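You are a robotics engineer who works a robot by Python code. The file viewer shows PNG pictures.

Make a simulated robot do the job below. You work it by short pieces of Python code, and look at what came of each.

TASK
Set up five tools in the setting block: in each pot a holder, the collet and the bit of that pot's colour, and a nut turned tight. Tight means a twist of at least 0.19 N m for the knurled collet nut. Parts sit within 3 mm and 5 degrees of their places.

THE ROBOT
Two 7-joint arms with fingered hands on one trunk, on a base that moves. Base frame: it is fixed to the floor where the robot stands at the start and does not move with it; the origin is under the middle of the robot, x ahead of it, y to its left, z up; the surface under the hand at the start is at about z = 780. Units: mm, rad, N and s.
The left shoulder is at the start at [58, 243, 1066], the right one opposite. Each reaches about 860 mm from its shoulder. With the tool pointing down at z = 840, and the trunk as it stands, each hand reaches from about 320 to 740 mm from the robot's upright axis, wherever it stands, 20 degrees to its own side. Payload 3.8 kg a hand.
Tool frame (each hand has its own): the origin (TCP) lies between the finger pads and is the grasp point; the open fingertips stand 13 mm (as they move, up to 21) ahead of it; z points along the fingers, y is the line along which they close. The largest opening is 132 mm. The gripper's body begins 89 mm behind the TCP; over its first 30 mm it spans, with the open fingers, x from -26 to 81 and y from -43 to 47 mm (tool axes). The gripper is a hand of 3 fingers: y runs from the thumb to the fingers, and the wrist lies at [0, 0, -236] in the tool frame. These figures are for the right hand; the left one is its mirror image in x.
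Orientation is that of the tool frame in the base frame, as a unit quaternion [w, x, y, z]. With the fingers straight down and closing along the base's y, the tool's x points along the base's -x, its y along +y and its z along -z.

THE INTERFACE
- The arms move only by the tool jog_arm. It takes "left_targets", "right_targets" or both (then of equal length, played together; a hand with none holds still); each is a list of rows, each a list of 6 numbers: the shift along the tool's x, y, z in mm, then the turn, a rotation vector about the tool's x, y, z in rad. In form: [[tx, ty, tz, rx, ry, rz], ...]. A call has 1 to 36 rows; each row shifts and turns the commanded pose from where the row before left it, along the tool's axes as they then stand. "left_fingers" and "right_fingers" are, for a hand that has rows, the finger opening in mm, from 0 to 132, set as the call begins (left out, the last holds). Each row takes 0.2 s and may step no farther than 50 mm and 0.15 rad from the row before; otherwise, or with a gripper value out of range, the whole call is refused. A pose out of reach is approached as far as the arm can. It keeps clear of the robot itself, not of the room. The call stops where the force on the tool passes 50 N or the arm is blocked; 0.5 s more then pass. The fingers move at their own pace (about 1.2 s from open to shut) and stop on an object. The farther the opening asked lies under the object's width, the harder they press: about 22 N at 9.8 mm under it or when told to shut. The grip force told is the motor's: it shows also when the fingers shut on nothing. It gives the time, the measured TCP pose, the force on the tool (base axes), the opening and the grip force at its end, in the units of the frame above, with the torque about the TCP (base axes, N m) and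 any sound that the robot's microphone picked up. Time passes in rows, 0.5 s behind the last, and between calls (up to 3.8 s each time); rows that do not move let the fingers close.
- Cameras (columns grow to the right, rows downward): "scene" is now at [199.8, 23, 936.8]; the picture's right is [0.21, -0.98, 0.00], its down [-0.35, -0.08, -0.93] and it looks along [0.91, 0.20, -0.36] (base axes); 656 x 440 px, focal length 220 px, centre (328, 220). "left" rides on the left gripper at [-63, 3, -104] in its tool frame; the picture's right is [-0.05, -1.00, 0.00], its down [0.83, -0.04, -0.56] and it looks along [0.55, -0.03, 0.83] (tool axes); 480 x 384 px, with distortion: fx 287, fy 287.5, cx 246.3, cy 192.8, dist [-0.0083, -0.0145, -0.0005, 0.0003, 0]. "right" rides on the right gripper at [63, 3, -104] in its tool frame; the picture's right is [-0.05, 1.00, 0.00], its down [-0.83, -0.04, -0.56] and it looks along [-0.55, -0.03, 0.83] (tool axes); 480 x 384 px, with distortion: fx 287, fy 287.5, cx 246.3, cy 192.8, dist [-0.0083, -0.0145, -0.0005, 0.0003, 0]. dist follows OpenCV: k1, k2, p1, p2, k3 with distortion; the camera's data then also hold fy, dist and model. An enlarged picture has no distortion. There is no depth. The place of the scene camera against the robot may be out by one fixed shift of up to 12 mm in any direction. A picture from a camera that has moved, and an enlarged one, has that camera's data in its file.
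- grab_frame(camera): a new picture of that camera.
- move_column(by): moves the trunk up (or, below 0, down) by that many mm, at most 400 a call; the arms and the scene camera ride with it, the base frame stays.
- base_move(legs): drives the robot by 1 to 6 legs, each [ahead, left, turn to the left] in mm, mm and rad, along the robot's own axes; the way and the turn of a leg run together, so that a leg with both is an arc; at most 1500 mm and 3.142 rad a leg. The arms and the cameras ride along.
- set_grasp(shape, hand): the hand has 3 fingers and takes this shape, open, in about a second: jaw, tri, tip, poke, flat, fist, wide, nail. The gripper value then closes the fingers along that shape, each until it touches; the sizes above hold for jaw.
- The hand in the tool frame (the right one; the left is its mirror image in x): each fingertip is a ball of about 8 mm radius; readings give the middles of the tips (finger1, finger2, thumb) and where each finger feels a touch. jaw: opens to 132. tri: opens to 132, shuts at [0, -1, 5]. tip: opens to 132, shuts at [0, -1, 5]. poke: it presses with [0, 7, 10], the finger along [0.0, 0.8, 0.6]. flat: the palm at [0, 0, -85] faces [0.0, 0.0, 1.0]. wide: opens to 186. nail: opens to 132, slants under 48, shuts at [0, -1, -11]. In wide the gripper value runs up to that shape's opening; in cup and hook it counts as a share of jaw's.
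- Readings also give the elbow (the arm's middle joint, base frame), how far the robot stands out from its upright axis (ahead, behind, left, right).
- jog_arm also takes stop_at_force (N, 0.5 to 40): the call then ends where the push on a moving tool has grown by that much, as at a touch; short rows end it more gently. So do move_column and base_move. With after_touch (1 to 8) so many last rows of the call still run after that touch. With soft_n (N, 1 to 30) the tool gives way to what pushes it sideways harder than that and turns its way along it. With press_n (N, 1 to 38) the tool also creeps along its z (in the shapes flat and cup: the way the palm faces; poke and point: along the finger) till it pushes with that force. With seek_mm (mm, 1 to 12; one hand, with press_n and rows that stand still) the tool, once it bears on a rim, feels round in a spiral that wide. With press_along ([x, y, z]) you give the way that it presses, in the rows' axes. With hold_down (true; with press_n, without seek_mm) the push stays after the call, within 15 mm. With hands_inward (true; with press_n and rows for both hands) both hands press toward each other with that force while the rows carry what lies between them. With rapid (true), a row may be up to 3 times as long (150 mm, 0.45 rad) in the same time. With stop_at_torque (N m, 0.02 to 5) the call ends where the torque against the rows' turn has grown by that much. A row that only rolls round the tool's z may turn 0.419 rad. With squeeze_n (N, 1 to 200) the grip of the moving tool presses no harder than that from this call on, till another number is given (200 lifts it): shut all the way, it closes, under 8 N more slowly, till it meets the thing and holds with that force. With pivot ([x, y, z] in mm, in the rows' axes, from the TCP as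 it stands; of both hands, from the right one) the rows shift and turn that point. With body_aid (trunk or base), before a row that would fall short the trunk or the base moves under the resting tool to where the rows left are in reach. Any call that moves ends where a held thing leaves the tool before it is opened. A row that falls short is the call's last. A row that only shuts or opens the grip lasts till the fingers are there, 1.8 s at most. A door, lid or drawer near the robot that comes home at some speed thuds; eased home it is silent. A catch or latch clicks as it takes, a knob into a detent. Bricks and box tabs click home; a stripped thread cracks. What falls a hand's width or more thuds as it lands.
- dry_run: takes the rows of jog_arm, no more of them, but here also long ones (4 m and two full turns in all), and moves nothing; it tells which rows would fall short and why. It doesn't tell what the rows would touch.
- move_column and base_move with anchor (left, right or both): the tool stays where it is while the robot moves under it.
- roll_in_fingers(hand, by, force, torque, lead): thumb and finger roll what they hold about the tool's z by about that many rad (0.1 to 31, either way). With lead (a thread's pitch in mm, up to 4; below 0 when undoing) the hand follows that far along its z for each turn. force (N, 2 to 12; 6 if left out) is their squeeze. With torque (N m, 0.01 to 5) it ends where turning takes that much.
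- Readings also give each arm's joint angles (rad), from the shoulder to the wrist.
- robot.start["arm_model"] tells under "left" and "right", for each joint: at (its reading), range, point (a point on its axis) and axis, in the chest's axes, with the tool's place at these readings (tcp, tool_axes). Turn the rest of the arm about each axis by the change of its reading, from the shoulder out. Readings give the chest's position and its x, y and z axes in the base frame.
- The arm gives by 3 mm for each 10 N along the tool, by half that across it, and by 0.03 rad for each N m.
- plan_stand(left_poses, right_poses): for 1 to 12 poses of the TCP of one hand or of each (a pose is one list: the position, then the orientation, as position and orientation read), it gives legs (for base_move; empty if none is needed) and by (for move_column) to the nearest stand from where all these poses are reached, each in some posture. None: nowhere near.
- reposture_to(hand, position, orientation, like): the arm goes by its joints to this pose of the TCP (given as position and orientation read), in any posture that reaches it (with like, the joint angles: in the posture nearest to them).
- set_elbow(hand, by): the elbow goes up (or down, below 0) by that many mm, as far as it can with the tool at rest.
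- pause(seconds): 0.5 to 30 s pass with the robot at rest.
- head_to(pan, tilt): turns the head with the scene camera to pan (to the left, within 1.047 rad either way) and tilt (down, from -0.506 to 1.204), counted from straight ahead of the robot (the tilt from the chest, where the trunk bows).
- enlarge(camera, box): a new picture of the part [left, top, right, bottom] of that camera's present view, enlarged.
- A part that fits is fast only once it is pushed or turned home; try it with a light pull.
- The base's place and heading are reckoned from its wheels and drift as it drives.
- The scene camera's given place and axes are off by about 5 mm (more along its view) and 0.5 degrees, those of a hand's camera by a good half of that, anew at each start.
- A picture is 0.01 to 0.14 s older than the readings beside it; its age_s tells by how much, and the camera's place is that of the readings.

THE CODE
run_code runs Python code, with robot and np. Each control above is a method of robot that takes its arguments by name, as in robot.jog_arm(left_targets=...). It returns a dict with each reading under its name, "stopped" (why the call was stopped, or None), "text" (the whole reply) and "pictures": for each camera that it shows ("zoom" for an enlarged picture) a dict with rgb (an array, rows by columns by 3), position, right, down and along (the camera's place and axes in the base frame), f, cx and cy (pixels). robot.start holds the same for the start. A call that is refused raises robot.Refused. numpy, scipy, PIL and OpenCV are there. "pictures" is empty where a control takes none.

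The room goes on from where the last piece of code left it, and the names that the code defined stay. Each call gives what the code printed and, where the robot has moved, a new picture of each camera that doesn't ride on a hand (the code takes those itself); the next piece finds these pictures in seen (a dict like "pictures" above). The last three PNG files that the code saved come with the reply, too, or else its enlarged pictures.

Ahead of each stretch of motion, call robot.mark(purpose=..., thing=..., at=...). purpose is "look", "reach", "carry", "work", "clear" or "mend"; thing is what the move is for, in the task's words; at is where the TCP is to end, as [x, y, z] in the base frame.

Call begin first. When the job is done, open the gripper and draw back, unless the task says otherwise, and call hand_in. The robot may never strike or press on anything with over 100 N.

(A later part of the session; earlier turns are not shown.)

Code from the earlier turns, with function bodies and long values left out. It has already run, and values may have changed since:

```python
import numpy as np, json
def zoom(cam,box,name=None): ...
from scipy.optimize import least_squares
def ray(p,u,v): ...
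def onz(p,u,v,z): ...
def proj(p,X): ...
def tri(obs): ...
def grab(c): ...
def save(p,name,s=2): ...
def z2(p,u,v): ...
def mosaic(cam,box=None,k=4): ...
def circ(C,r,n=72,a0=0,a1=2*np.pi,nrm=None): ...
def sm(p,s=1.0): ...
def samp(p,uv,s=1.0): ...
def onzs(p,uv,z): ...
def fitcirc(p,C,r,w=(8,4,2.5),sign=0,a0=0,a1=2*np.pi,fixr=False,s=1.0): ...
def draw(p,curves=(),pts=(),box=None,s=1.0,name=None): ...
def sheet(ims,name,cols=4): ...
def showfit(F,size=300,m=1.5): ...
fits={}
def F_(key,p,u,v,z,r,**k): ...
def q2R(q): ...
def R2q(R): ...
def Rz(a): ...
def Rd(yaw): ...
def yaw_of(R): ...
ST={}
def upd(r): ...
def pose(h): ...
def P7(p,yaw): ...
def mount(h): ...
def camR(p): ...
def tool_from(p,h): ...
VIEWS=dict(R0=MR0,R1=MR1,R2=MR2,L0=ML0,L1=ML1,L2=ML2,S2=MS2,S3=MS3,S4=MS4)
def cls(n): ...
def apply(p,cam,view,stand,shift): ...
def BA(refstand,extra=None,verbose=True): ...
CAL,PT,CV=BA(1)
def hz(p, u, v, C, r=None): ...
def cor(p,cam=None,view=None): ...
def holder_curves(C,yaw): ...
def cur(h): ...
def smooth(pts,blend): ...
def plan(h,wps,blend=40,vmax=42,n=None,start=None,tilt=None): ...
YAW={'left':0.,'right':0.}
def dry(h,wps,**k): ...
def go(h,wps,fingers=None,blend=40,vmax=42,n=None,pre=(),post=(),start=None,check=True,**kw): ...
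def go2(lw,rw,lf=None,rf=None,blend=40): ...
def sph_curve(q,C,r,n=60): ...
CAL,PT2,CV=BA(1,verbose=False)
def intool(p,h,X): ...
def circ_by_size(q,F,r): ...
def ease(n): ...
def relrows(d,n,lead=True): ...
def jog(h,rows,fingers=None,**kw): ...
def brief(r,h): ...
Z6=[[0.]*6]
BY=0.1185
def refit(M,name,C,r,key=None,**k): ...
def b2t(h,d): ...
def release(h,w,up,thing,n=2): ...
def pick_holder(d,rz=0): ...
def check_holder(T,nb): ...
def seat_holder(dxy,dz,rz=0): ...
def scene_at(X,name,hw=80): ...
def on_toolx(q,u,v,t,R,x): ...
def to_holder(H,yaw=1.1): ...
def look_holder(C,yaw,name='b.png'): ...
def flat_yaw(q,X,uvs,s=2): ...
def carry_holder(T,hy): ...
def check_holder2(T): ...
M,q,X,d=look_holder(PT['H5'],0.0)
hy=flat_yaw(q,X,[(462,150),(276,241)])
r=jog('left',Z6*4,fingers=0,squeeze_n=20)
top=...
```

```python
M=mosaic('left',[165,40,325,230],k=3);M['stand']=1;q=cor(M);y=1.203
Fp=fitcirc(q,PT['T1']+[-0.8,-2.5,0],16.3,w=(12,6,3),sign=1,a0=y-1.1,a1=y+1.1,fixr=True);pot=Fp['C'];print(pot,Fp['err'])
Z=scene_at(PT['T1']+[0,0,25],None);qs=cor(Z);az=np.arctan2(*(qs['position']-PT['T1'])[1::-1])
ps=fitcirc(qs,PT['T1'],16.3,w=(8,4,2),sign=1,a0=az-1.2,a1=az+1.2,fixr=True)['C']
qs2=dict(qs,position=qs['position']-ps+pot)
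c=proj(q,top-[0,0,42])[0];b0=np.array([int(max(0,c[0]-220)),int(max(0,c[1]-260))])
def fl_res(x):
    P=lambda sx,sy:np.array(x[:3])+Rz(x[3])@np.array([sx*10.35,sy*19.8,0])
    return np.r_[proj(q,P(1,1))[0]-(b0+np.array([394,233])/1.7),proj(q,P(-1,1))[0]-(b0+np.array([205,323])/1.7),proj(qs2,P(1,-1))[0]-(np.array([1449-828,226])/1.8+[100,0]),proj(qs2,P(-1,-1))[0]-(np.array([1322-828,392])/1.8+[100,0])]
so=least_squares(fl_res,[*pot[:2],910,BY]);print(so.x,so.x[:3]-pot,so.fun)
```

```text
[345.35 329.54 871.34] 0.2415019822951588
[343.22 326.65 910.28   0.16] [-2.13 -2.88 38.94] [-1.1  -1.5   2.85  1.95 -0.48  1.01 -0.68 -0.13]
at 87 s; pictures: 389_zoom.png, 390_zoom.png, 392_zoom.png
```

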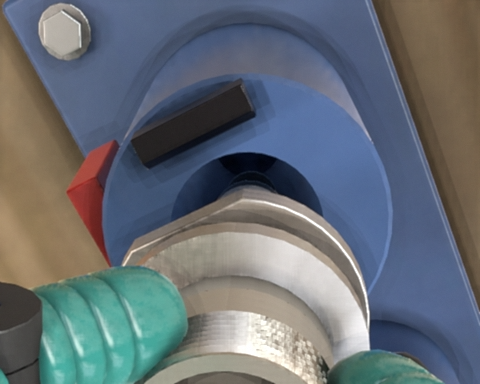

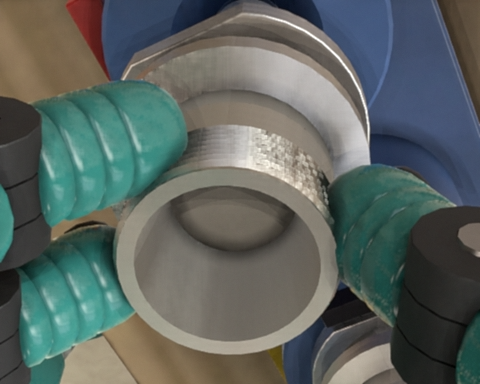

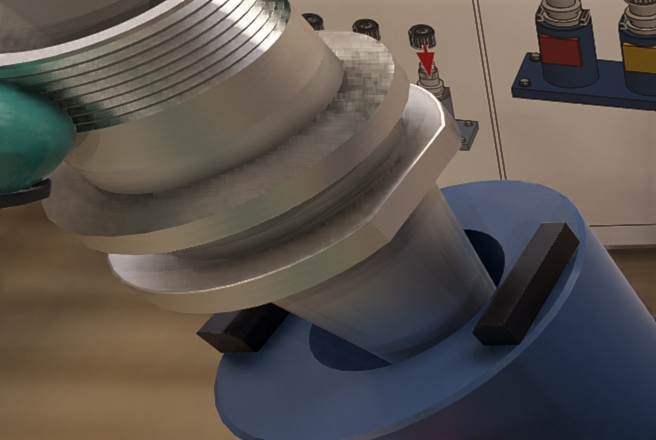

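```python
r=seat_holder([2.2,2.6],34,0.03)
scene_at(PT['T1']+[0,0,20],'a.png');zoom('left',[170,90,330,230],'b.png');
```

```text
left t 87.6 pos [349.1 335.1 921.6] yaw 1.172 lean [0.003, -0.001] F [0.0, -0.2, -5.6] M [0.02, -0.03, -0.01] w 21.5 gf 19.7 stopped None
   | left_touch: [[-8.1, 13.2, 4.9], [10.3, 16.7, 4.9], [0.4, -12.3, 3.7]]
left t 89.1 pos [349.2 335.3 911.1] yaw 1.172 lean [0.0, 0.0] F [0.7, 0.5, -1.8] M [0.01, 0.02, -0.01] w 22.2 gf 20.6 stopped stopped in row 5 (left hand): the force on the tool changed by as much as was asked; the commanded pose now lies on the row's line, as far along as the tool got
   | left_touch: [[-8.4, 13.5, 5.5], [10.4, 16.6, 4.8], [1.1, -13.1, 3.9]]
   | stopped in row 5 (left hand): the force on the tool changed by as much as was asked; the commanded pose now lies on the row's line, as far along as the tool got
at 89 s; pictures: scene, a.png, b.png
```

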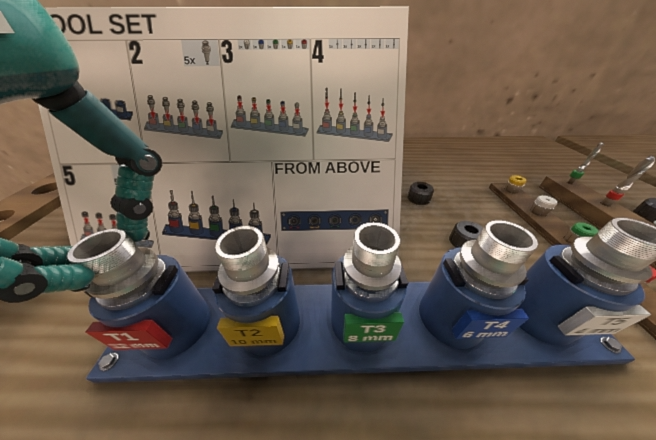

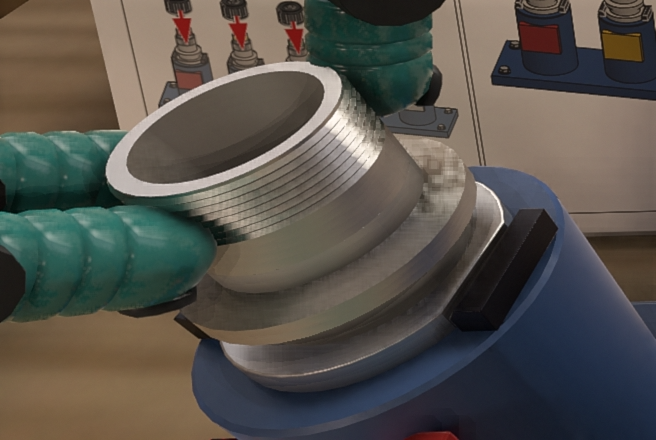

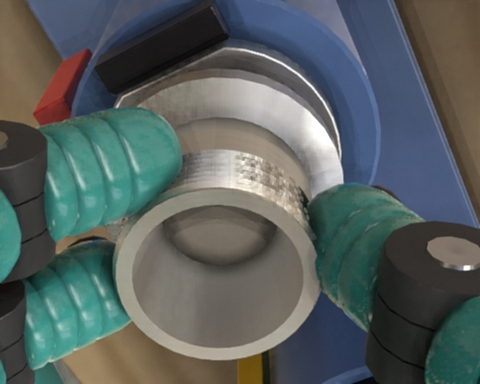

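```python
p0,_=pose('left')
robot.mark(purpose='clear',thing='holder',at=[411,422,1060])
go('left',[[p0[0],p0[1],975,YAW['left']],[411,422,1060,1.39]],fingers=70,pre=Z6,blend=30)
robot.mark(purpose='reach',thing='red collet',at=[519,-79,1078])
r=upd(robot.base_move(legs=[[0,0,0.3]]));YAW['left']+=.3;YAW['right']+=.3
print(r['text'])
r=upd(robot.head_to(pan=-0.30,tilt=0.68))
STAND=2
save(grab('left'),'a.png');save(grab('right'),'b.png')
```

```text
left t 92.2 pos [ 410.3  422.8 1060.1] yaw 1.387 lean [-0.003, -0.005] F [-0.3, 0.2, 0.4] M [0.0, -0.01, 0.07] w 70.4 gf 0.0 stopped None
time_s: 93.4
left_position: [313.8, 520.4, 1059.0]
left_orientation: [0.001, 0.748, -0.664, 0.003]
left_contact_force: [-0.8, -0.6, 0.2]
left_moment: [-0.02, -0.01, 0.0]
left_grip_width: 70.4
left_finger_force: 0.2
left_shape: jaw
left_fingertips: [[-12.0, 42.9, 4.9], [11.6, 43.6, 4.7], [0.0, -44.0, 3.8]]
left_joint angles: [1.52, 1.473, -1.021, 2.11, -1.281, 1.667, 0.838]
left_elbow: [70.4, 692.2, 1257.6]
right_position: [519.8, -79.3, 1079.0]
right_orientation: [0.002, 0.978, 0.211, -0.001]
right_contact_force: [-0.2, 0.4, 0.0]
right_moment: [0.01, 0.0, 0.0]
right_grip_width: 132.0
right_finger_force: 0.0
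right_shape: jaw
right_fingertips: [[12.1, 73.8, 4.5], [-11.3, 75.2, 4.2], [0.5, -75.2, 4.0]]
right_joint angles: [1.763, 1.667, -1.367, 1.95, -1.236, 1.616, -1.021]
right_elbow: [327.2, -309.4, 1294.3]
trunk travel left (down, up): [-475.0, 7.0]
robot x, y, heading: [36.2, 148.3, 0.301]
stands out: [477.0, 280.0, 578.0, 599.0]
chest position: [28.7, 147.7, 1177.5]
chest axes: [[0.943, 0.294, -0.156], [-0.2977, 0.9547, -0.0004], [0.1488, 0.0468, 0.9878]]
head pan, tilt: [0.08, 0.7]
at 95 s; pictures: scene, a.png, b.png
```

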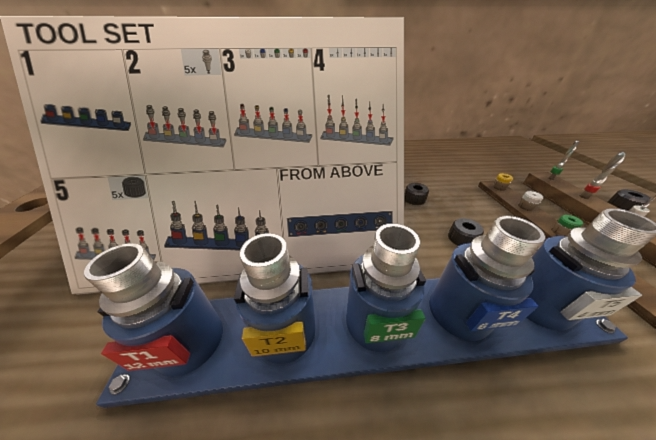

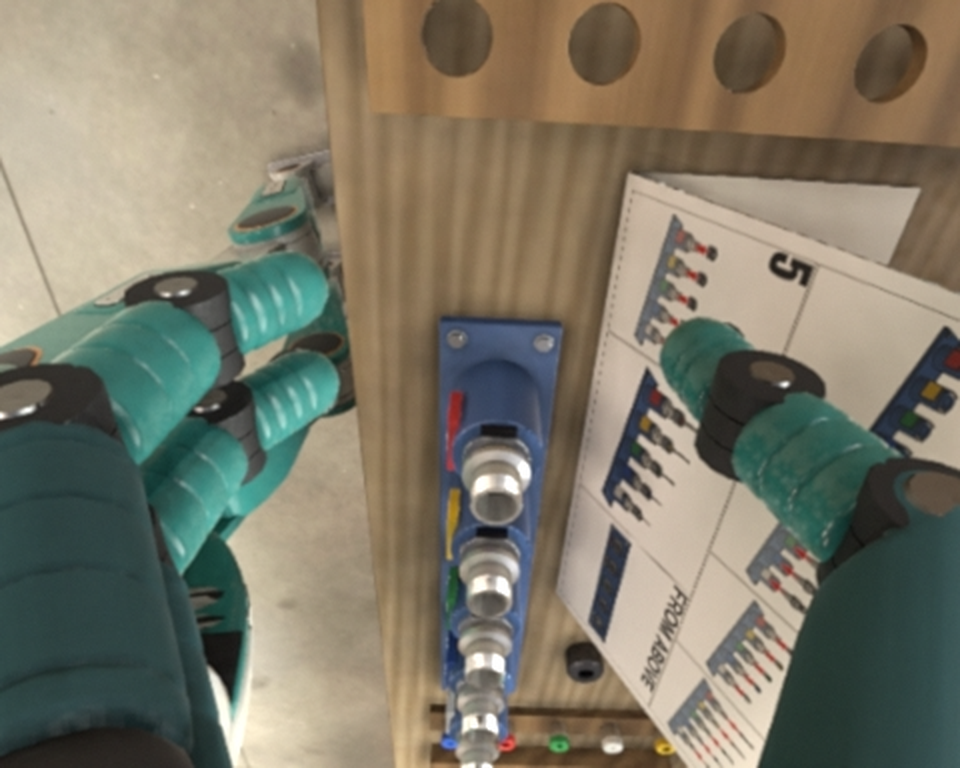

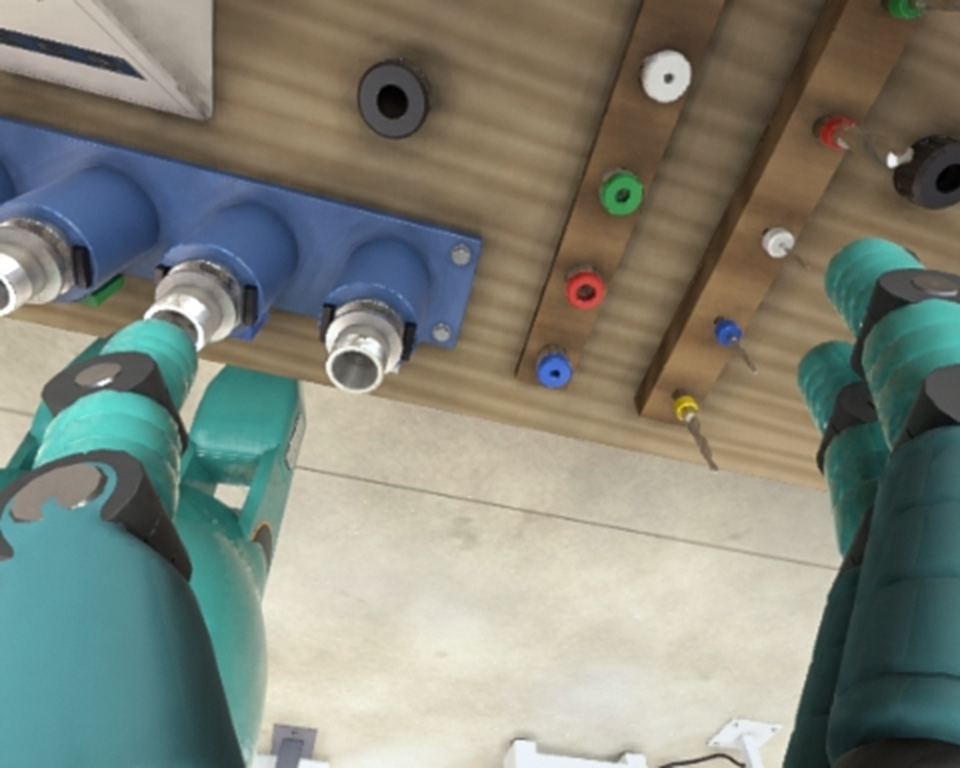

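```python
MR8=mosaic('right',[100,0,480,245]);MS8=mosaic('scene',[60,130,656,300]);ML8=mosaic('left',[190,215,310,384],k=4)
for M in(MR8,MS8,ML8):M['stand']=2
CAL['s2']=np.zeros(3)
VIEWS.update(R8=MR8,S8=MS8,L8=ML8)
for i in range(1,6):PT['P%d'%i]=PT['T%d'%i]+[0,0,45.3]
fs=[]
for n in('P1','P2','P3','P4','P5'):fs.append(refit(MS8,n,PT[n],12.78,'S8',w=(14,10,5,3)))
fs.append(refit(MR8,'P5',PT['P5'],12.78,'R8',w=(14,6,3)));fs.append(refit(MR8,'n1',PT['n1'],9.4,'R8',w=(14,6,3)));fs.append(refit(MS8,'n1',PT['n1'],9.4,'S8',w=(10,6,3)))
for n in('P1','P2'):fs.append(refit(ML8,n,PT[n],12.78,w=(10,6,3)))
sheet([showfit(F,240) for F in fs],'a.png',5);save(MR8,'b.png',1)
```

```text
P1 by size [345.4  331.46 918.3 ] on z [346.8  333.56] d [1.48 1.11] err 0.25 n 90
P2 by size [356.36 236.9  918.26] on z [357.9  237.58] d [ 1.33 -0.47] err 0.24 n 90
P3 by size [368.09 142.69 918.27] on z [369.79 141.97] d [ 1.99 -1.67] err 0.23 n 90
P4 by size [377.94  49.27 918.73] on z [380.33  46.57] d [ 1.29 -2.67] err 0.02 n 90
P5 by size [377.41 -22.42 928.77] on z [392.64 -48.42] d [ 2.36 -3.26] err 1.00 n 44
P5 by size [390.25 -44.38 918.2 ] on z [389.17 -44.33] d [-1.11  0.84] err 0.03 n 90
n1 by size [507.14 -16.39 812.86] on z [506.7  -16.15] d [-0.15  0.78] err 0.22 n 90
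n1 by size [506.53 -18.03 811.46] on z [507.71 -19.  ] d [ 0.85 -2.07] err 0.02 n 90
P1 by size [345.58 332.58 917.87] on z [345.8  331.32] d [ 0.47 -1.13] err 0.21 n 85
P2 by size [349.54 282.51 948.73] on z [356.67 237.57] d [ 0.1  -0.48] err 0.28 n 70
at 95 s; pictures: a.png, b.png
```

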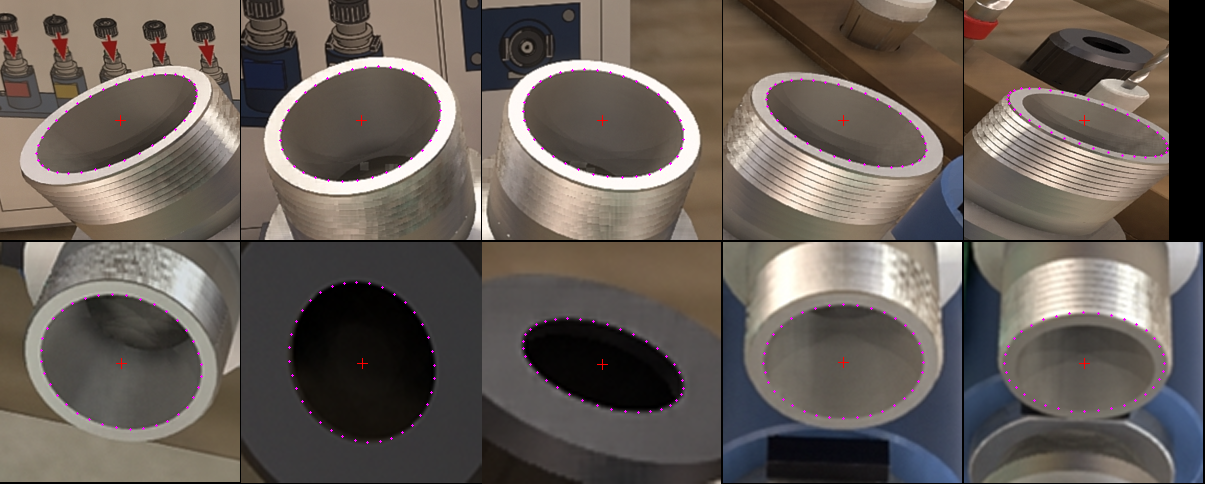

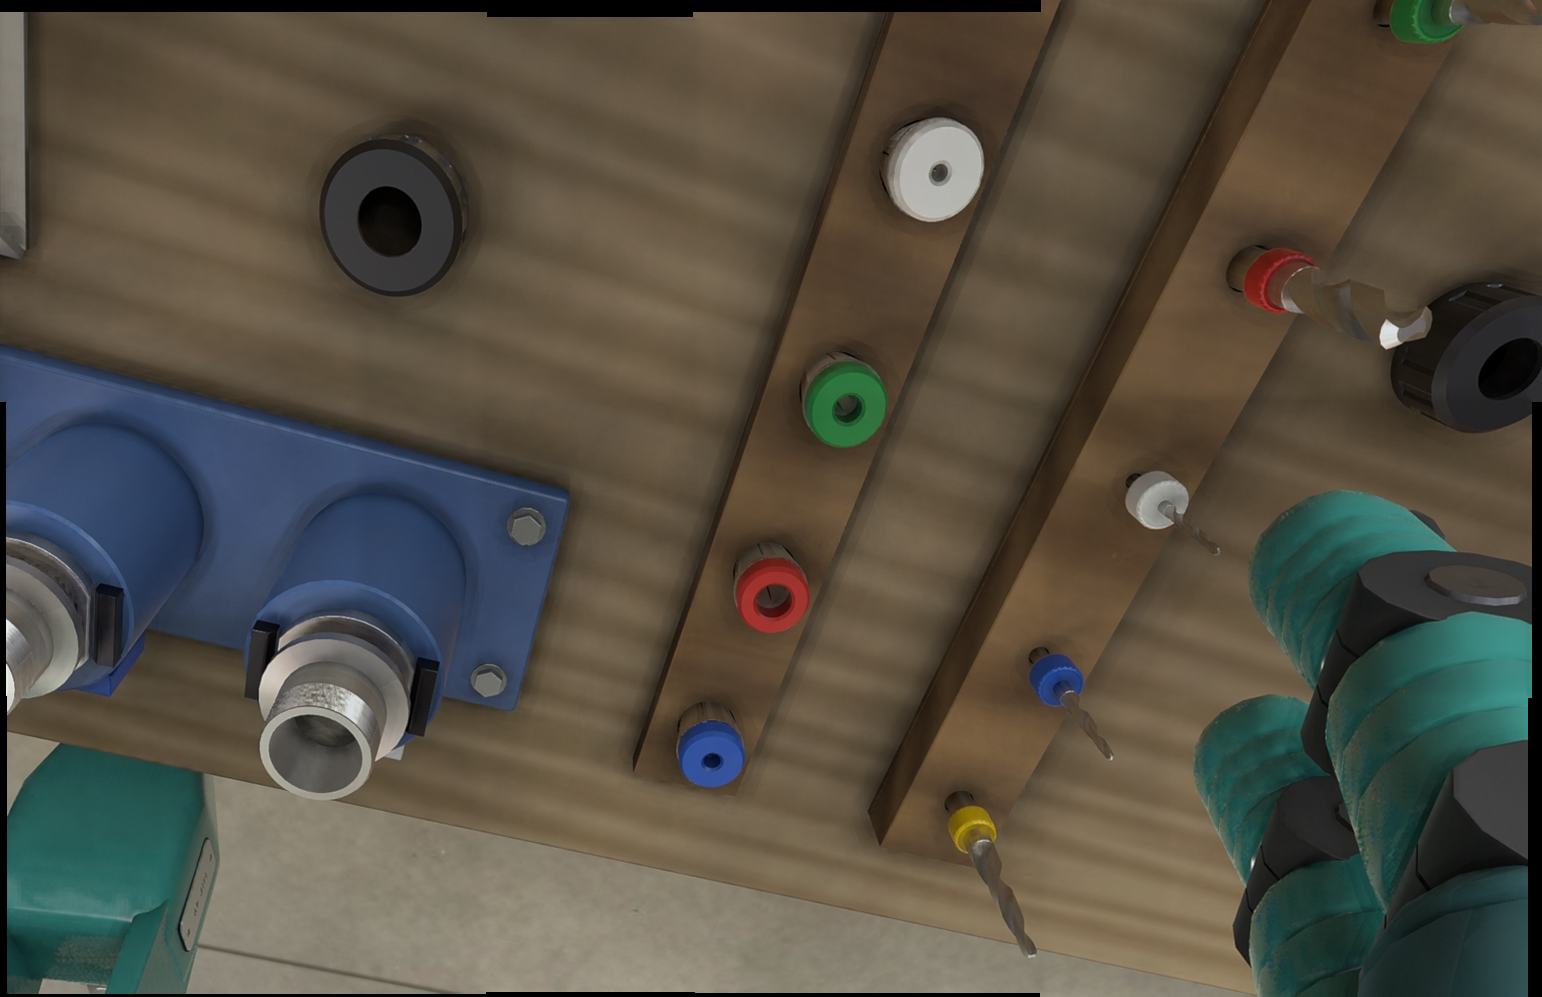

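```python
fits.pop(('P5','S8'),None)
for k in [('n4','S3'),('n4','S2')]: fits.pop(k,None)
def cls(n): return n[0]
def BA(refstand,verbose=True):
    keys=[k for k in fits if k[0][0]!='c' and k[1] in VIEWS]
    names=sorted({k[0] for k in keys if k[0][0] not in 'TP'}); vs=sorted({k[1] for k in keys}); stands=sorted({VIEWS[v]['stand'] for v in vs})
    P={};x0=[];sig=[]
    def add(n,v,s):
        P[n]=slice(len(x0),len(x0)+len(v));x0.extend(v);sig.extend(s)
    for c in('left','right'): add(c,[0]*6,[2]*3+[.004]*3)
    add('scene',[0]*6,[4]*3+[.007]*3);add('shift',[0]*3,[6]*3)
    for v in vs: add('v'+v,[0]*6,[.8]*3+[.002]*3)
    for s in stands: add('s%d'%s,[0]*3,[1e-3,1e-3,1e-6] if s==refstand else [4,4,.01])
    add('block',[365,146,871,.115,95],[50,50,50,1,.3])
    add('rT',[16.3],[1]);add('rn',[9.45],[1]);add('rH',[12.7],[1]);add('zn',[807],[20]);add('zH',[907],[20]);add('hP',[46],[5])
    for n in names: add(n,list(next(fits[k]['C'][:2] for k in keys if k[0]==n)),[100,100])
    x0=np.array(x0,float);sig=np.array(sig,float)
    def pts(x):
        b=x[P['block']];o={}
        for i in range(1,6):
            o['T%d'%i]=np.array([b[0]-np.sin(b[3])*b[4]*(3-i),b[1]+np.cos(b[3])*b[4]*(3-i),b[2]]);o['P%d'%i]=o['T%d'%i]+[0,0,x[P['hP']][0]]
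        for n in names: o[n]=np.r_[x[P[n]],x[P['z'+cls(n)]]]
        return o
    def cams(x): return {v:apply(VIEWS[v],x[P[VIEWS[v]['cam']]],x[P['v'+v]],x[P['s%d'%VIEWS[v]['stand']]],x[P['shift']]) for v in vs}
    def res(y):
        x=x0+y*sig;X=pts(x);C=cams(x);o=[]
        for k in keys:
            F=fits[k];q=C[k[1]];c=cls(k[0])
            o+=list((proj(q,X[k[0]])[0]-F['uv'])/(1.2 if c=='P' else 0.4))
            o.append(np.log((x[P['r'+('H' if c=='P' else c)]][0]/np.linalg.norm(X[k[0]]-q['position']))/(F['r']/np.linalg.norm(F['C']-F['p']['position'])))/0.005)
        return np.r_[o,y]
    so=least_squares(res,np.zeros(len(x0)),loss='soft_l1',f_scale=2);x=x0+so.x*sig
    sd=np.sqrt(np.diag(np.linalg.inv(so.jac.T@so.jac)))*sig
    if verbose:
        for n,s in P.items():
            if n[0]!='v':print(n,np.round(x[s],4).tolist(),'+-',np.round(sd[s],3).tolist())
        rr=so.fun[:3*len(keys)].reshape(-1,3);print('rms',rr.std(0),[(k,r_) for k,r_ in zip(keys,rr) if abs(r_).max()>2.5])
    return {n:x[s] for n,s in P.items()},pts(x),cams(x)
CAL,PT2,CV=BA(2);PT.update(PT2);BY=CAL['block'][3]
V=CV
obs=dict(
 cB=[('R0',481.8,464.7),('R1',351.9,319.7),('R2',210,321),('R8',711.5,761),('S3',1012,586.3)],
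 cR=[('R0',548.7,618),('R1',403.6,456.5),('R2',289,466),('R8',772.5,597),('S3',883,445)],
 cG=[('R0',605.6,752.7),('R1',448.6,579.8),('R2',357,596),('R8',848,408),('S3',790.6,342.8)],
 cW=[('R0',654,868),('R1',488,688),('R8',939,173),('S3',721,267)],
 cY=[('R0',698.3,968.3),('R1',523.7,783.1),('R2',468,807),('S3',666.7,207.5)],
 tipY=[('R0',103,588),('R1',45,414),('R8',1033,955),('S3',1245,252),('S2',1706,103)],
 tipB=[('R1',148,541),('R8',1111,758),('S3',1090,218),('S2',1535,132)],
 tipW=[('R1',220,658),('R2',106,671),('R8',1218,553),('S3',980,170),('S2',1416,127)],
 tipR=[('R0',390,995),('R1',261,789),('R8',1408,327),('S3',896,86),('S2',1327,68)],
 tipG=[('R0',459,1087),('R1',316,880),('S3',828,58),('S2',1256,68)])
for n,ob in obs.items():
    PT[n],e=tri([(V[v],u,w) for v,u,w in ob]);print(n,PT[n],e)
q=V['S2']
for n,pts_ in dict(cB=[(1404,425),(1494,423),(1403,455),(1495,452),(1407,505),(1488,503)],tipY=[(1655,306),(1706,304),(1655,327),(1705,325),(1660,364),(1691,362),(1669,278),(1700,277)],tipB=[(1506,254),(1546,253),(1506,272),(1546,271),(1516,304),(1531,303),(1521,233)],tipW=[(1395,213),(1429,212),(1395,230),(1429,229),(1407,260),(1417,260)],tipR=[(1311,187),(1341,186),(1311,201),(1341,200),(1315,226),(1337,225)],tipG=[(1244,162),(1271,161),(1244,176),(1271,175),(1251,199),(1265,198)]).items():
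    print(n,[tuple(float(x) for x in hz(q,u,v,PT[n])) for u,v in pts_])
print('table',tri([(V['S2'],1461,624),(V['S3'],1023,805)]),'rack top',tri([(V['S2'],1461,588),(V['S3'],1021,779),(V['R0'],529,363)]))
```

```text
left [-1.5409, -0.1258, -0.5082, -0.0008, -0.0064, 0.0041] +- [1.016, 1.228, 1.384, 0.003, 0.002, 0.002]
right [-1.5292, 1.7518, 1.3111, -0.0015, -0.0013, -0.0016] +- [0.631, 1.14, 1.348, 0.002, 0.001, 0.002]
scene [-2.4605, -1.0475, 9.0557, 0.001, -0.0082, -0.002] +- [1.614, 2.618, 1.829, 0.002, 0.002, 0.001]
shift [3.8276, 5.637, -2.3819] +- [1.35, 1.747, 3.11]
s0 [-1.2198, -0.0487, -0.0005] +- [1.027, 0.943, 0.002]
s1 [-0.1685, -0.2968, -0.0009] +- [0.846, 0.814, 0.002]
s2 [0.0, 0.0, 0.0] +- [0.001, 0.001, 0.0]
block [367.846, 143.7086, 871.0865, 0.1158, 95.1389] +- [0.846, 0.798, 1.571, 0.003, 0.142]
rT [16.3251] +- [0.029]
rn [9.403] +- [0.021]
rH [12.8095] +- [0.033]
zn [810.3184] +- [1.648]
zH [904.4881] +- [1.731]
hP [46.0903] +- [0.454]
H1 [287.2519, 567.7336] +- [1.496, 1.1]
H2 [354.8648, 575.6491] +- [1.498, 1.097]
n1 [506.5487, -17.2805] +- [0.897, 0.871]
n2 [619.3602, 25.0077] +- [1.002, 1.025]
n3 [697.9975, 100.0736] +- [1.172, 1.175]
n4 [596.5307, -360.6621] +- [1.51, 1.383]
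n5 [827.1157, 527.5899] +- [2.098, 1.842]
rms [0.2  0.25 0.6 ] [(('n3', 'S2'), array([0.16, 0.11, 2.75]))]
cB [ 374.47 -182.4   821.37] [0.27, 0.11, 0.3, 0.53, 0.44]
cR [ 442.08 -174.9   819.64] [0.57, 0.52, 0.54, 1.25, 1.26]
cG [ 509.77 -166.99  820.77] [0.33, 0.21, 0.41, 0.23, 0.61]
cW [ 577.02 -159.35  821.32] [0.31, 0.22, 0.3, 0.05]
cY [ 644.42 -151.32  821.18] [0.09, 0.28, 0.46, 0.16]
tipY [ 386.53 -287.42  899.13] [0.54, 0.25, 0.36, 0.84, 0.31]
tipB [ 453.69 -278.93  879.57] [0.16, 0.31, 0.49, 0.82]
tipW [ 521.18 -271.27  871.7 ] [0.28, 0.34, 0.28, 0.2, 0.91]
tipR [ 588.82 -263.77  891.21] [0.2, 0.03, 1.12, 0.1, 1.01]
tipG [ 656.97 -256.72  885.5 ] [0.19, 0.29, 0.39, 0.49]
cB [(818.7, 11.1), (821.7, -13.1), (809.3, 11.1), (813.0, -13.9), (793.2, 9.5), (796.7, -13.0)]
tipY [(829.6, 7.2), (832.9, -8.4), (822.0, 6.3), (825.5, -9.0), (808.7, 3.3), (811.4, -6.3), (840.2, 3.9), (841.9, -5.5)]
tipB [(830.5, 6.9), (832.2, -8.5), (823.0, 6.4), (824.8, -9.0), (809.7, 1.6), (810.7, -4.3), (839.6, 1.7)]
tipW [(832.2, 7.3), (833.2, -8.1), (824.1, 7.1), (825.2, -8.4), (809.8, 1.1), (809.9, -3.5)]
tipR [(830.9, 7.1), (831.5, -8.4), (823.4, 7.1), (824.0, -8.5), (809.8, 5.0), (810.4, -6.6)]
tipG [(831.9, 7.4), (832.3, -8.2), (823.6, 7.6), (824.0, -8.1), (809.8, 3.8), (810.2, -4.4)]
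table (array([ 344.47, -166.64,  782.5 ]), [0.5, 0.5]) rack top (array([ 343.25, -164.41,  795.21]), [0.9, 0.94, 0.59])
at 95 s; pictures: none, as the robot has not moved
```

```python
for n in('cB','cR','cG','cW','cY'):PT[n][2]=821.3
PT['cR'][:2]=(PT['cB'][:2]+PT['cG'][:2])/2
RY=BY-np.pi
robot.mark(purpose='reach',thing='red collet',at=[442,-174.7,822])
r=upd(robot.set_grasp(shape='tri',hand='right'));print(r['right_fingertips'],r['right_grip_width'],r['text'][-200:])
c=PT['cR']
dry('right',[[c[0],c[1],900,RY],[c[0],c[1],822,RY],[c[0],c[1],985,RY],[390,-45,985,RY],[346,333,985,RY],[346,333,930,RY]],vmax=60)
go('right',[[c[0],c[1],930,RY],[c[0],c[1],850,RY]],fingers=44,blend=60)
print(ST['right_fingertips'])
save(grab('right'),'a.png')
```

```text
[[12.1, 73.8, 4.5], [-11.3, 75.2, 4.2], [0.5, -75.2, 4.0]] 132.0 ]
stands out: [477.0, 280.0, 577.0, 600.0]
chest position: [28.8, 147.3, 1177.5]
chest axes: [[0.9431, 0.2938, -0.1559], [-0.2975, 0.9547, 0.0], [0.1489, 0.0464, 0.9878]]
head pan, tilt: [-0.3, 0.682]
right 18 every row is in reach
right fingertips at the last pose, as now bent (base frame): [[367.0, 260.0, 923.0], [343.0, 257.0, 923.0], [337.0, 406.0, 924.0]]
right t 97.8 pos [ 440.7 -176.7  850.9] yaw -3.019 lean [-0.004, -0.004] F [-0.3, 0.8, 0.4] M [0.02, 0.04, -0.01] w 42.6 gf 0.1 stopped None
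[[12.3, 27.4, 5.4], [-12.3, 26.9, 4.7], [0.6, -30.6, 3.1]]
at 98 s; pictures: scene, a.png
```

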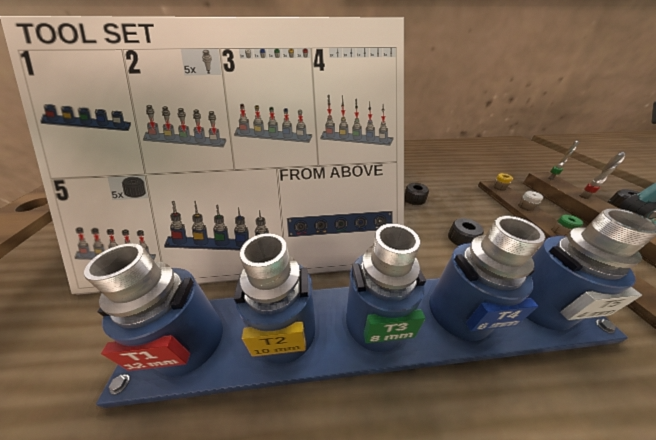

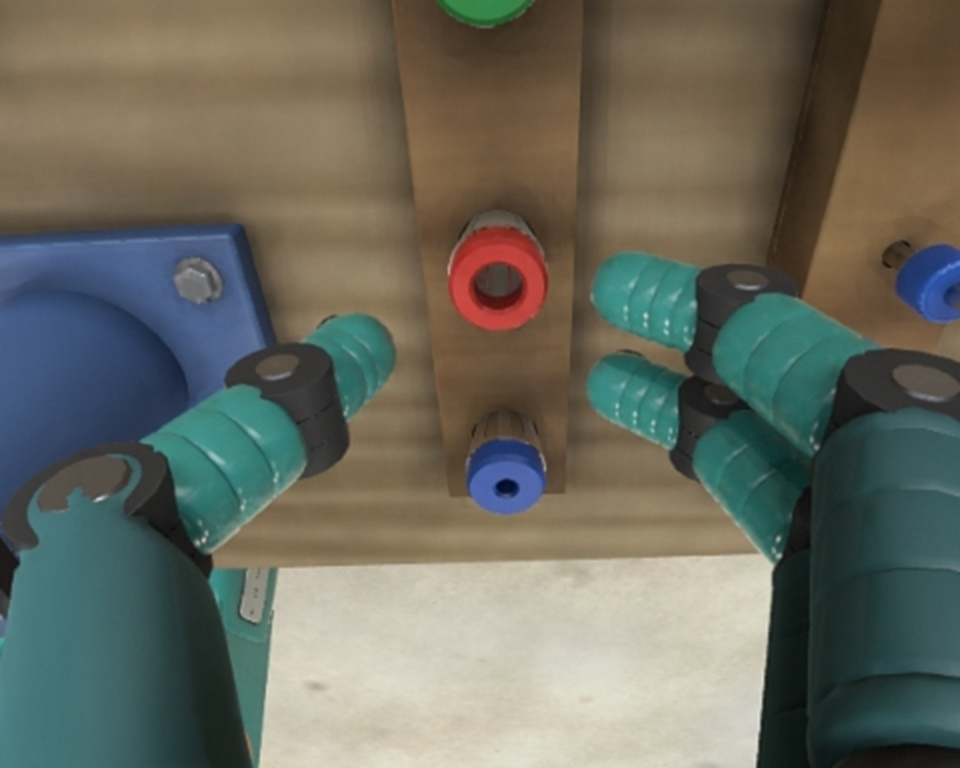

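```python
def hshot(h,box,k=None):
    Z=zoom(h,box);Z.update(cam=h,stand=STAND);return Z
Z=hshot('right',[200,95,300,175]);q=cor(Z)
c=PT['cR'];c0=onz(q,*proj(q,c)[0],c[2])
save(Z,'a.png',2)
t,R=tool_from(Z,'right');print(t,pose('right')[0],proj(q,c))
```

```text
[ 439.54 -175.27  849.98] [ 440.7 -176.7  850.9] [[234.75 227.59]]
at 98 s; pictures: a.png
```

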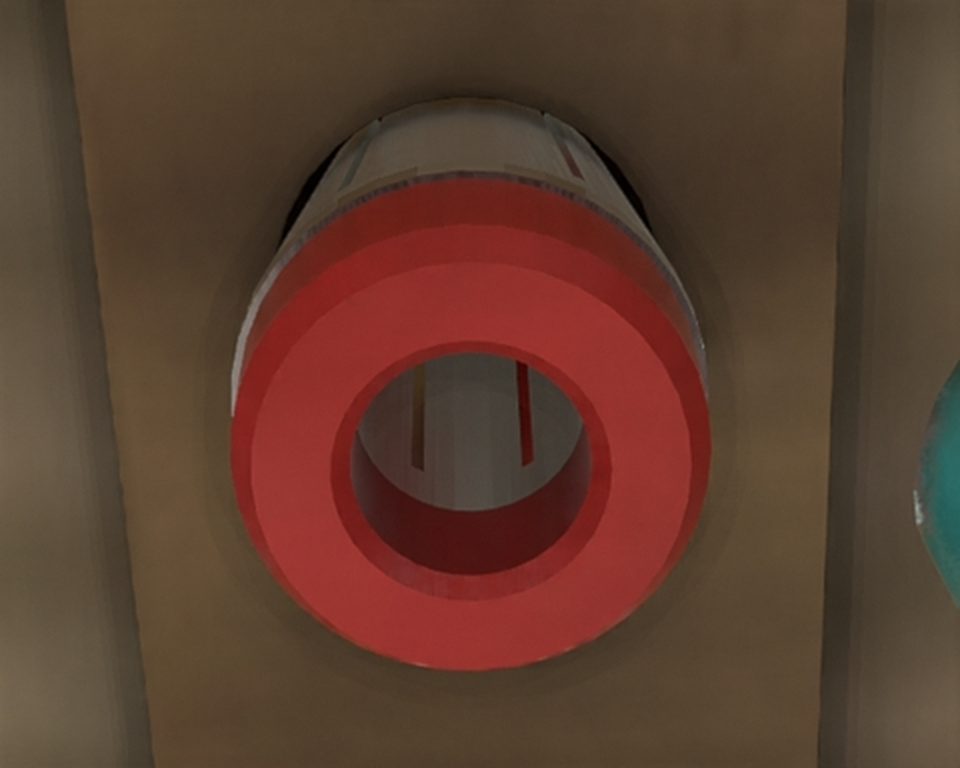

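```python
F1=fitcirc(q,c,11.2,w=(6,4,2),sign=-1);F2=fitcirc(q,c,7.1,w=(5,3,2),sign=1)
for F in(F1,F2):print(F['C'],F['r'],F['err'],F['n'],intool(Z,'right',F['C']))
sheet([showfit(F1,400,1.3),showfit(F2,400,1.6)],'a.png')
```

```text
[ 441.   -174.87  821.3 ] 11.475219364341553 0.2430096163576722 84 [ 1.63 -0.27 28.67]
[ 441.95 -174.68  821.3 ] 6.691028759005222 0.44332253322188103 43 [ 2.59 -0.34 28.66]
at 98 s; pictures: a.png
```

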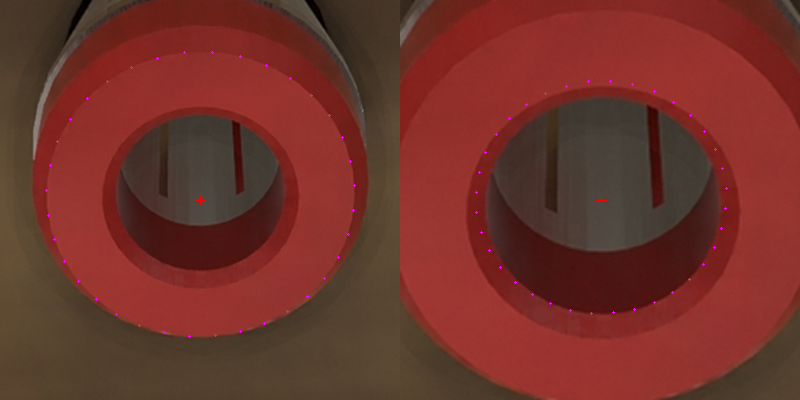

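```python
def pick(h,d,target,thing,sq,n=3,wait=3):
    p,R=pose(h);s=np.array(d)-np.array(target)
    robot.mark(purpose='reach',thing=thing,at=(p+R@s).tolist())
    jog(h,relrows(s,n));r=jog(h,Z6*wait,fingers=0,squeeze_n=sq);print(r[h+'_fingertips']);return r
d=intool(Z,'right',F1['C'])
r=pick('right',d,[0,0.5,0],'red collet',8)
def held_collet(name='a.png'):
    Z=hshot('right',[185,120,305,216]);q=cor(Z);t,R=tool_from(Z,'right')
    F=fitcirc(q,t+R@np.array([0,0.5,0]),11.45,w=(12,6,3,2),sign=-1);X=circ_by_size(q,F,11.45);d=intool(Z,'right',X)
    print('held at',d,F['err'],F['n']);draw(q,[circ(X,11.45,40)],s=1.5,name=name);return d
dh=held_collet()
```

```text
right t 98.7 pos [ 442.6 -174.7  820.4] yaw -3.027 lean [-0.004, -0.006] F [-1.6, 0.5, 0.0] M [-0.02, 0.01, 0.02] w 43.6 gf 0.0 stopped None
right t 100.7 pos [ 442.7 -174.6  820.7] yaw -3.029 lean [-0.004, -0.004] F [-0.4, -0.7, -1.1] M [0.03, -0.02, -0.02] w 17.9 gf 5.1 stopped None
   | right_touch: [[6.1, 12.5, 5.2], [-9.0, 12.2, 4.2], [-0.9, -10.5, 5.2]]
[[12.5, 15.5, 5.2], [-12.9, 17.5, 4.8], [0.2, -16.7, 3.8]]
held at [ 5.1   1.86 -7.91] 0.37139675472900896 53
at 101 s; pictures: scene, a.png
```

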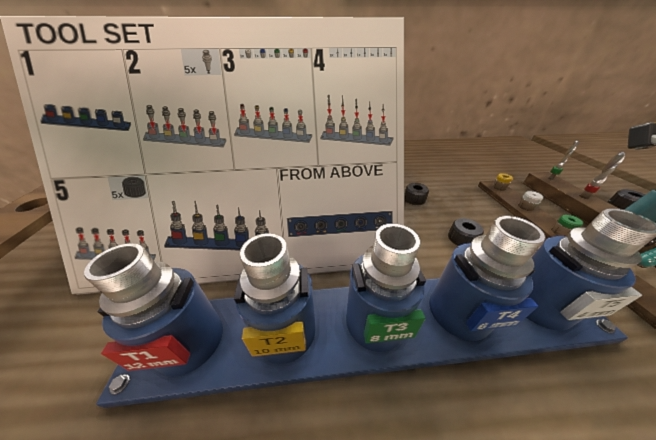

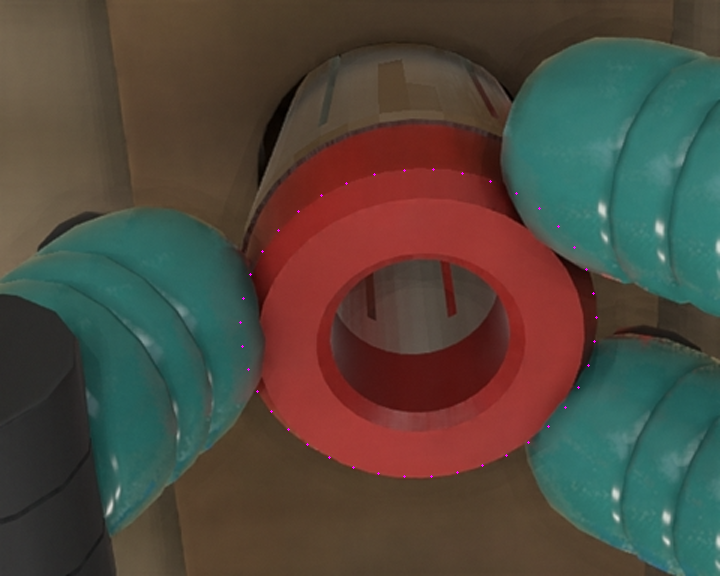

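```python
def search_circ(q,C,r,span=3.0,sign=-1,a0=0,a1=2*np.pi,zs=(0,),step=0.25,mask=None):
    """coarse search: the place where a circle of known radius has the most edge under it"""
    best=(-1e9,None);o=q['position']
    U=circ([0,0,0],1,60,a0,a1)
    for dz in zs:
        C0=np.array(C)+(np.array(C)-o)/(C[2]-o[2])*dz
        g=np.arange(-span,span+.01,step);G=np.array([[x,y,0] for x in g for y in g])+C0
        e=1.6*np.linalg.norm(C0-o)/q['f']
        a=samp(q,proj(q,(G[:,None]+U*(r+e)).reshape(-1,3)).reshape(len(G),-1,2));b=samp(q,proj(q,(G[:,None]+U*(r-e)).reshape(-1,3)).reshape(len(G),-1,2))
        D=(a-b);s=(np.tanh(sign*D.sum(2)/25) if sign else np.tanh(np.linalg.norm(D,axis=2)/15)).mean(1)
        k=s.argmax()
        if s[k]>best[0]:best=(s[k],G[k])
    return best[1],best[0]
def held_collet(name='a.png'):
    Z=hshot('right',[185,120,305,216]);q=cor(Z);t,R=tool_from(Z,'right')
    C,s=search_circ(q,t+R@np.array([0,1,0]),11.45,zs=np.arange(-3,3.1,1))
    F=fitcirc(q,C,11.45,w=(2.5,2),sign=-1);X=circ_by_size(q,F,11.45);d=intool(Z,'right',X)
    print('held at',d,'score %.2f'%s,F['err'],F['n']);draw(q,[circ(X,11.45,40)],s=1.5,name=name);return d
dh=held_collet('b.png')
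def carry_collet(T,dh,thing,zh=958):
    G=PT[T]-Rd(RY)@np.array([dh[0],dh[1],0]);p0,_=cur('right')
    robot.mark(purpose='carry',thing=thing,at=[G[0],G[1],929])
    wps=[[p0[0],p0[1],880,RY],[415,-110,975,RY]]+([[G[0]+3,G[1]-25,975,RY]] if T!='P5' else [])+[[G[0],G[1],972,RY],[G[0],G[1],zh,RY]]
    wps=[[p0[0],p0[1],905,RY],[400,-105,980,RY],[G[0],G[1],980,RY],[G[0],G[1],zh,RY]]
    go('right',wps,blend=[45,45,20],vmax=42)
carry_collet('P1',dh,'red collet')
Zs=scene_at(PT['P1']+[0,0,12],'a.png');save(grab('right'),'c.png')
```

```text
held at [-0.95  2.05  0.56] score 0.74 0.5161374721834111 74
right t 104.5 pos [347.  335.6 958.3] yaw -3.019 lean [0.0, -0.004] F [-0.2, 0.0, -0.5] M [0.0, -0.02, 0.03] w 17.8 gf 8.1 stopped None
   | right_touch: [[7.0, 11.0, 4.9], [-9.2, 12.6, 5.5], [0.3, -10.2, 3.9]]
at 105 s; pictures: scene, b.png, a.png, c.png
```

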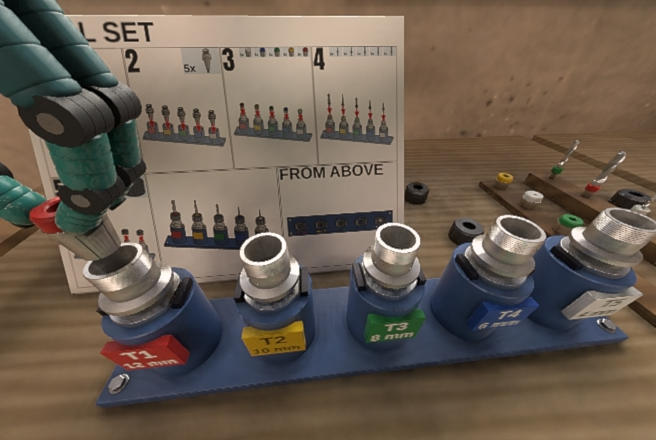

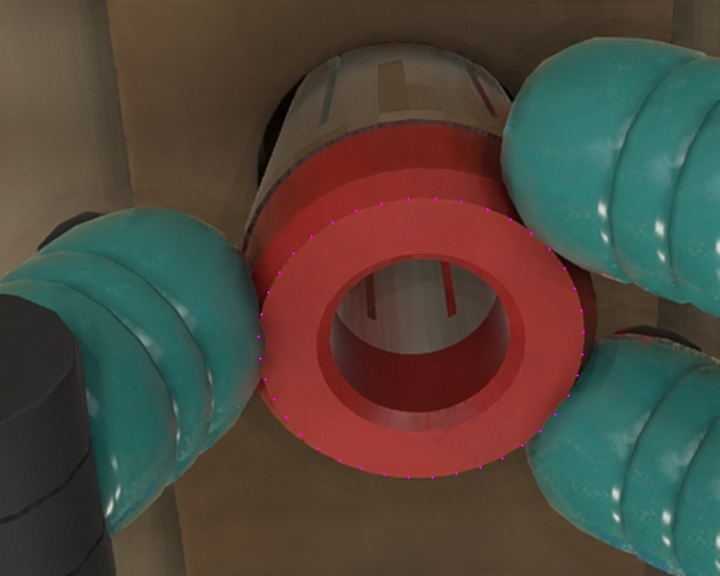

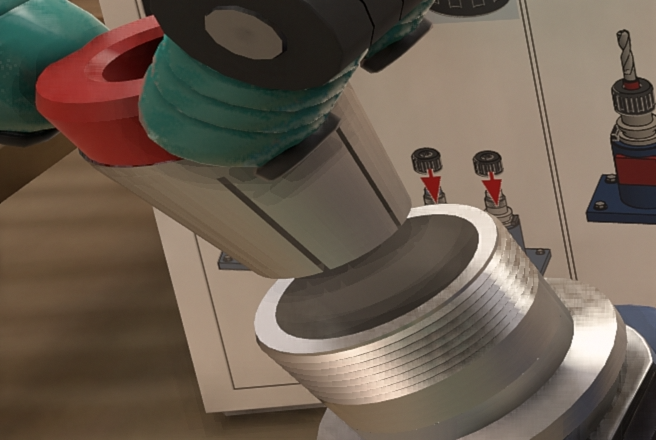

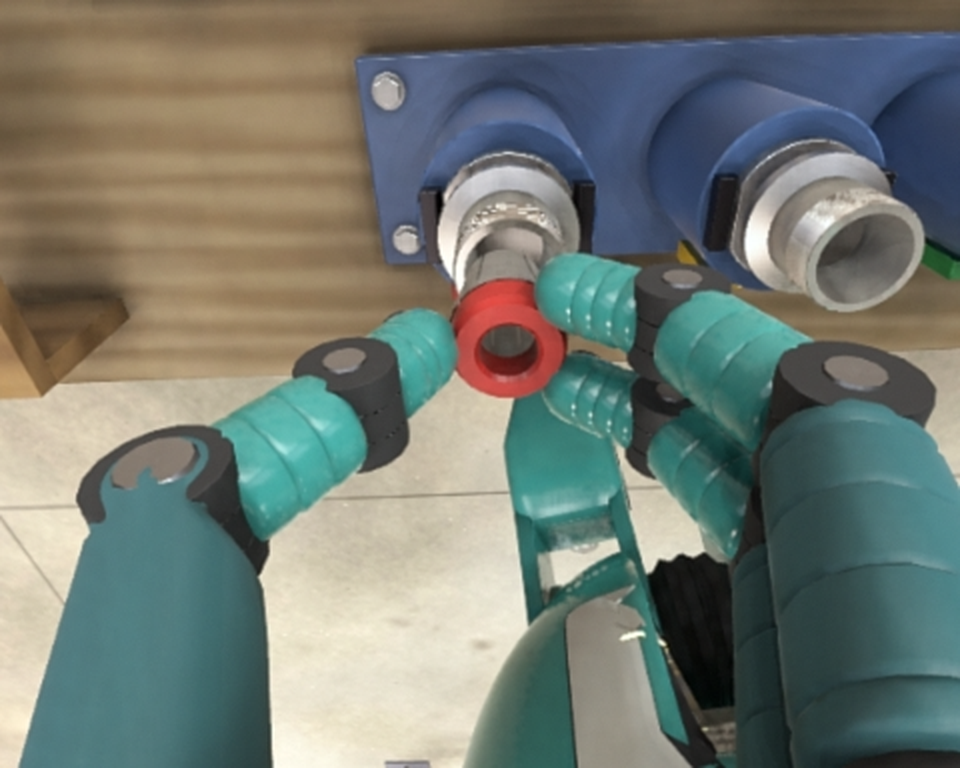

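```python
def check_collet(T):
    Z=hshot('right',[185,90,325,202]);q=cor(Z);t,R=tool_from(Z,'right');y=yaw_of(R)+np.pi
    C,s=search_circ(q,t+R@np.array([-0.5,1.5,0]),11.45,zs=np.arange(-3,3.1,1))
    F=fitcirc(q,C,11.45,w=(2.5,2),sign=-1);X=circ_by_size(q,F,11.45)
    C2,s2=search_circ(q,PT[T],12.8,sign=1,a0=y-1.3,a1=y+1.3,span=4)
    Pm=fitcirc(q,C2,12.8,w=(3,2),sign=1,a0=y-1.3,a1=y+1.3,fixr=True)['C']
    a=draw(q,[circ(X,11.45,40),circ(Pm,12.8,40),circ(X-[0,0,33],9.2,40)],s=1.4)
    Zs=scene_at(PT[T]+[0,0,15],None);qs=cor(Zs);az=np.arctan2(*(qs['position']-PT[T])[1::-1])
    C3,s3=search_circ(qs,PT[T],12.8,sign=1,a0=az-1.5,a1=az+1.5,span=4);ps=fitcirc(qs,C3,12.8,w=(3,2),sign=1,a0=az-1.5,a1=az+1.5,fixr=True)['C']
    b=draw(qs,[circ(X-Pm+ps,11.45,40),circ(ps,12.8,40),circ(X-Pm+ps-[0,0,33],9.2,40)],s=1.2)
    sheet([a,b],'a.png');print('held',intool(Z,'right',X),'collet top - mouth',X-Pm,'scores %.2f %.2f %.2f'%(s,s2,s3),'mouth',Pm-PT[T]);return X-Pm
off=check_collet('P1')
```

```text
held [-0.45  1.74  0.47] collet top - mouth [-2.96  2.58 40.67] scores 0.34 0.69 1.00 mouth [ 3.32 -0.69  0.  ]
at 105 s; pictures: a.png
```

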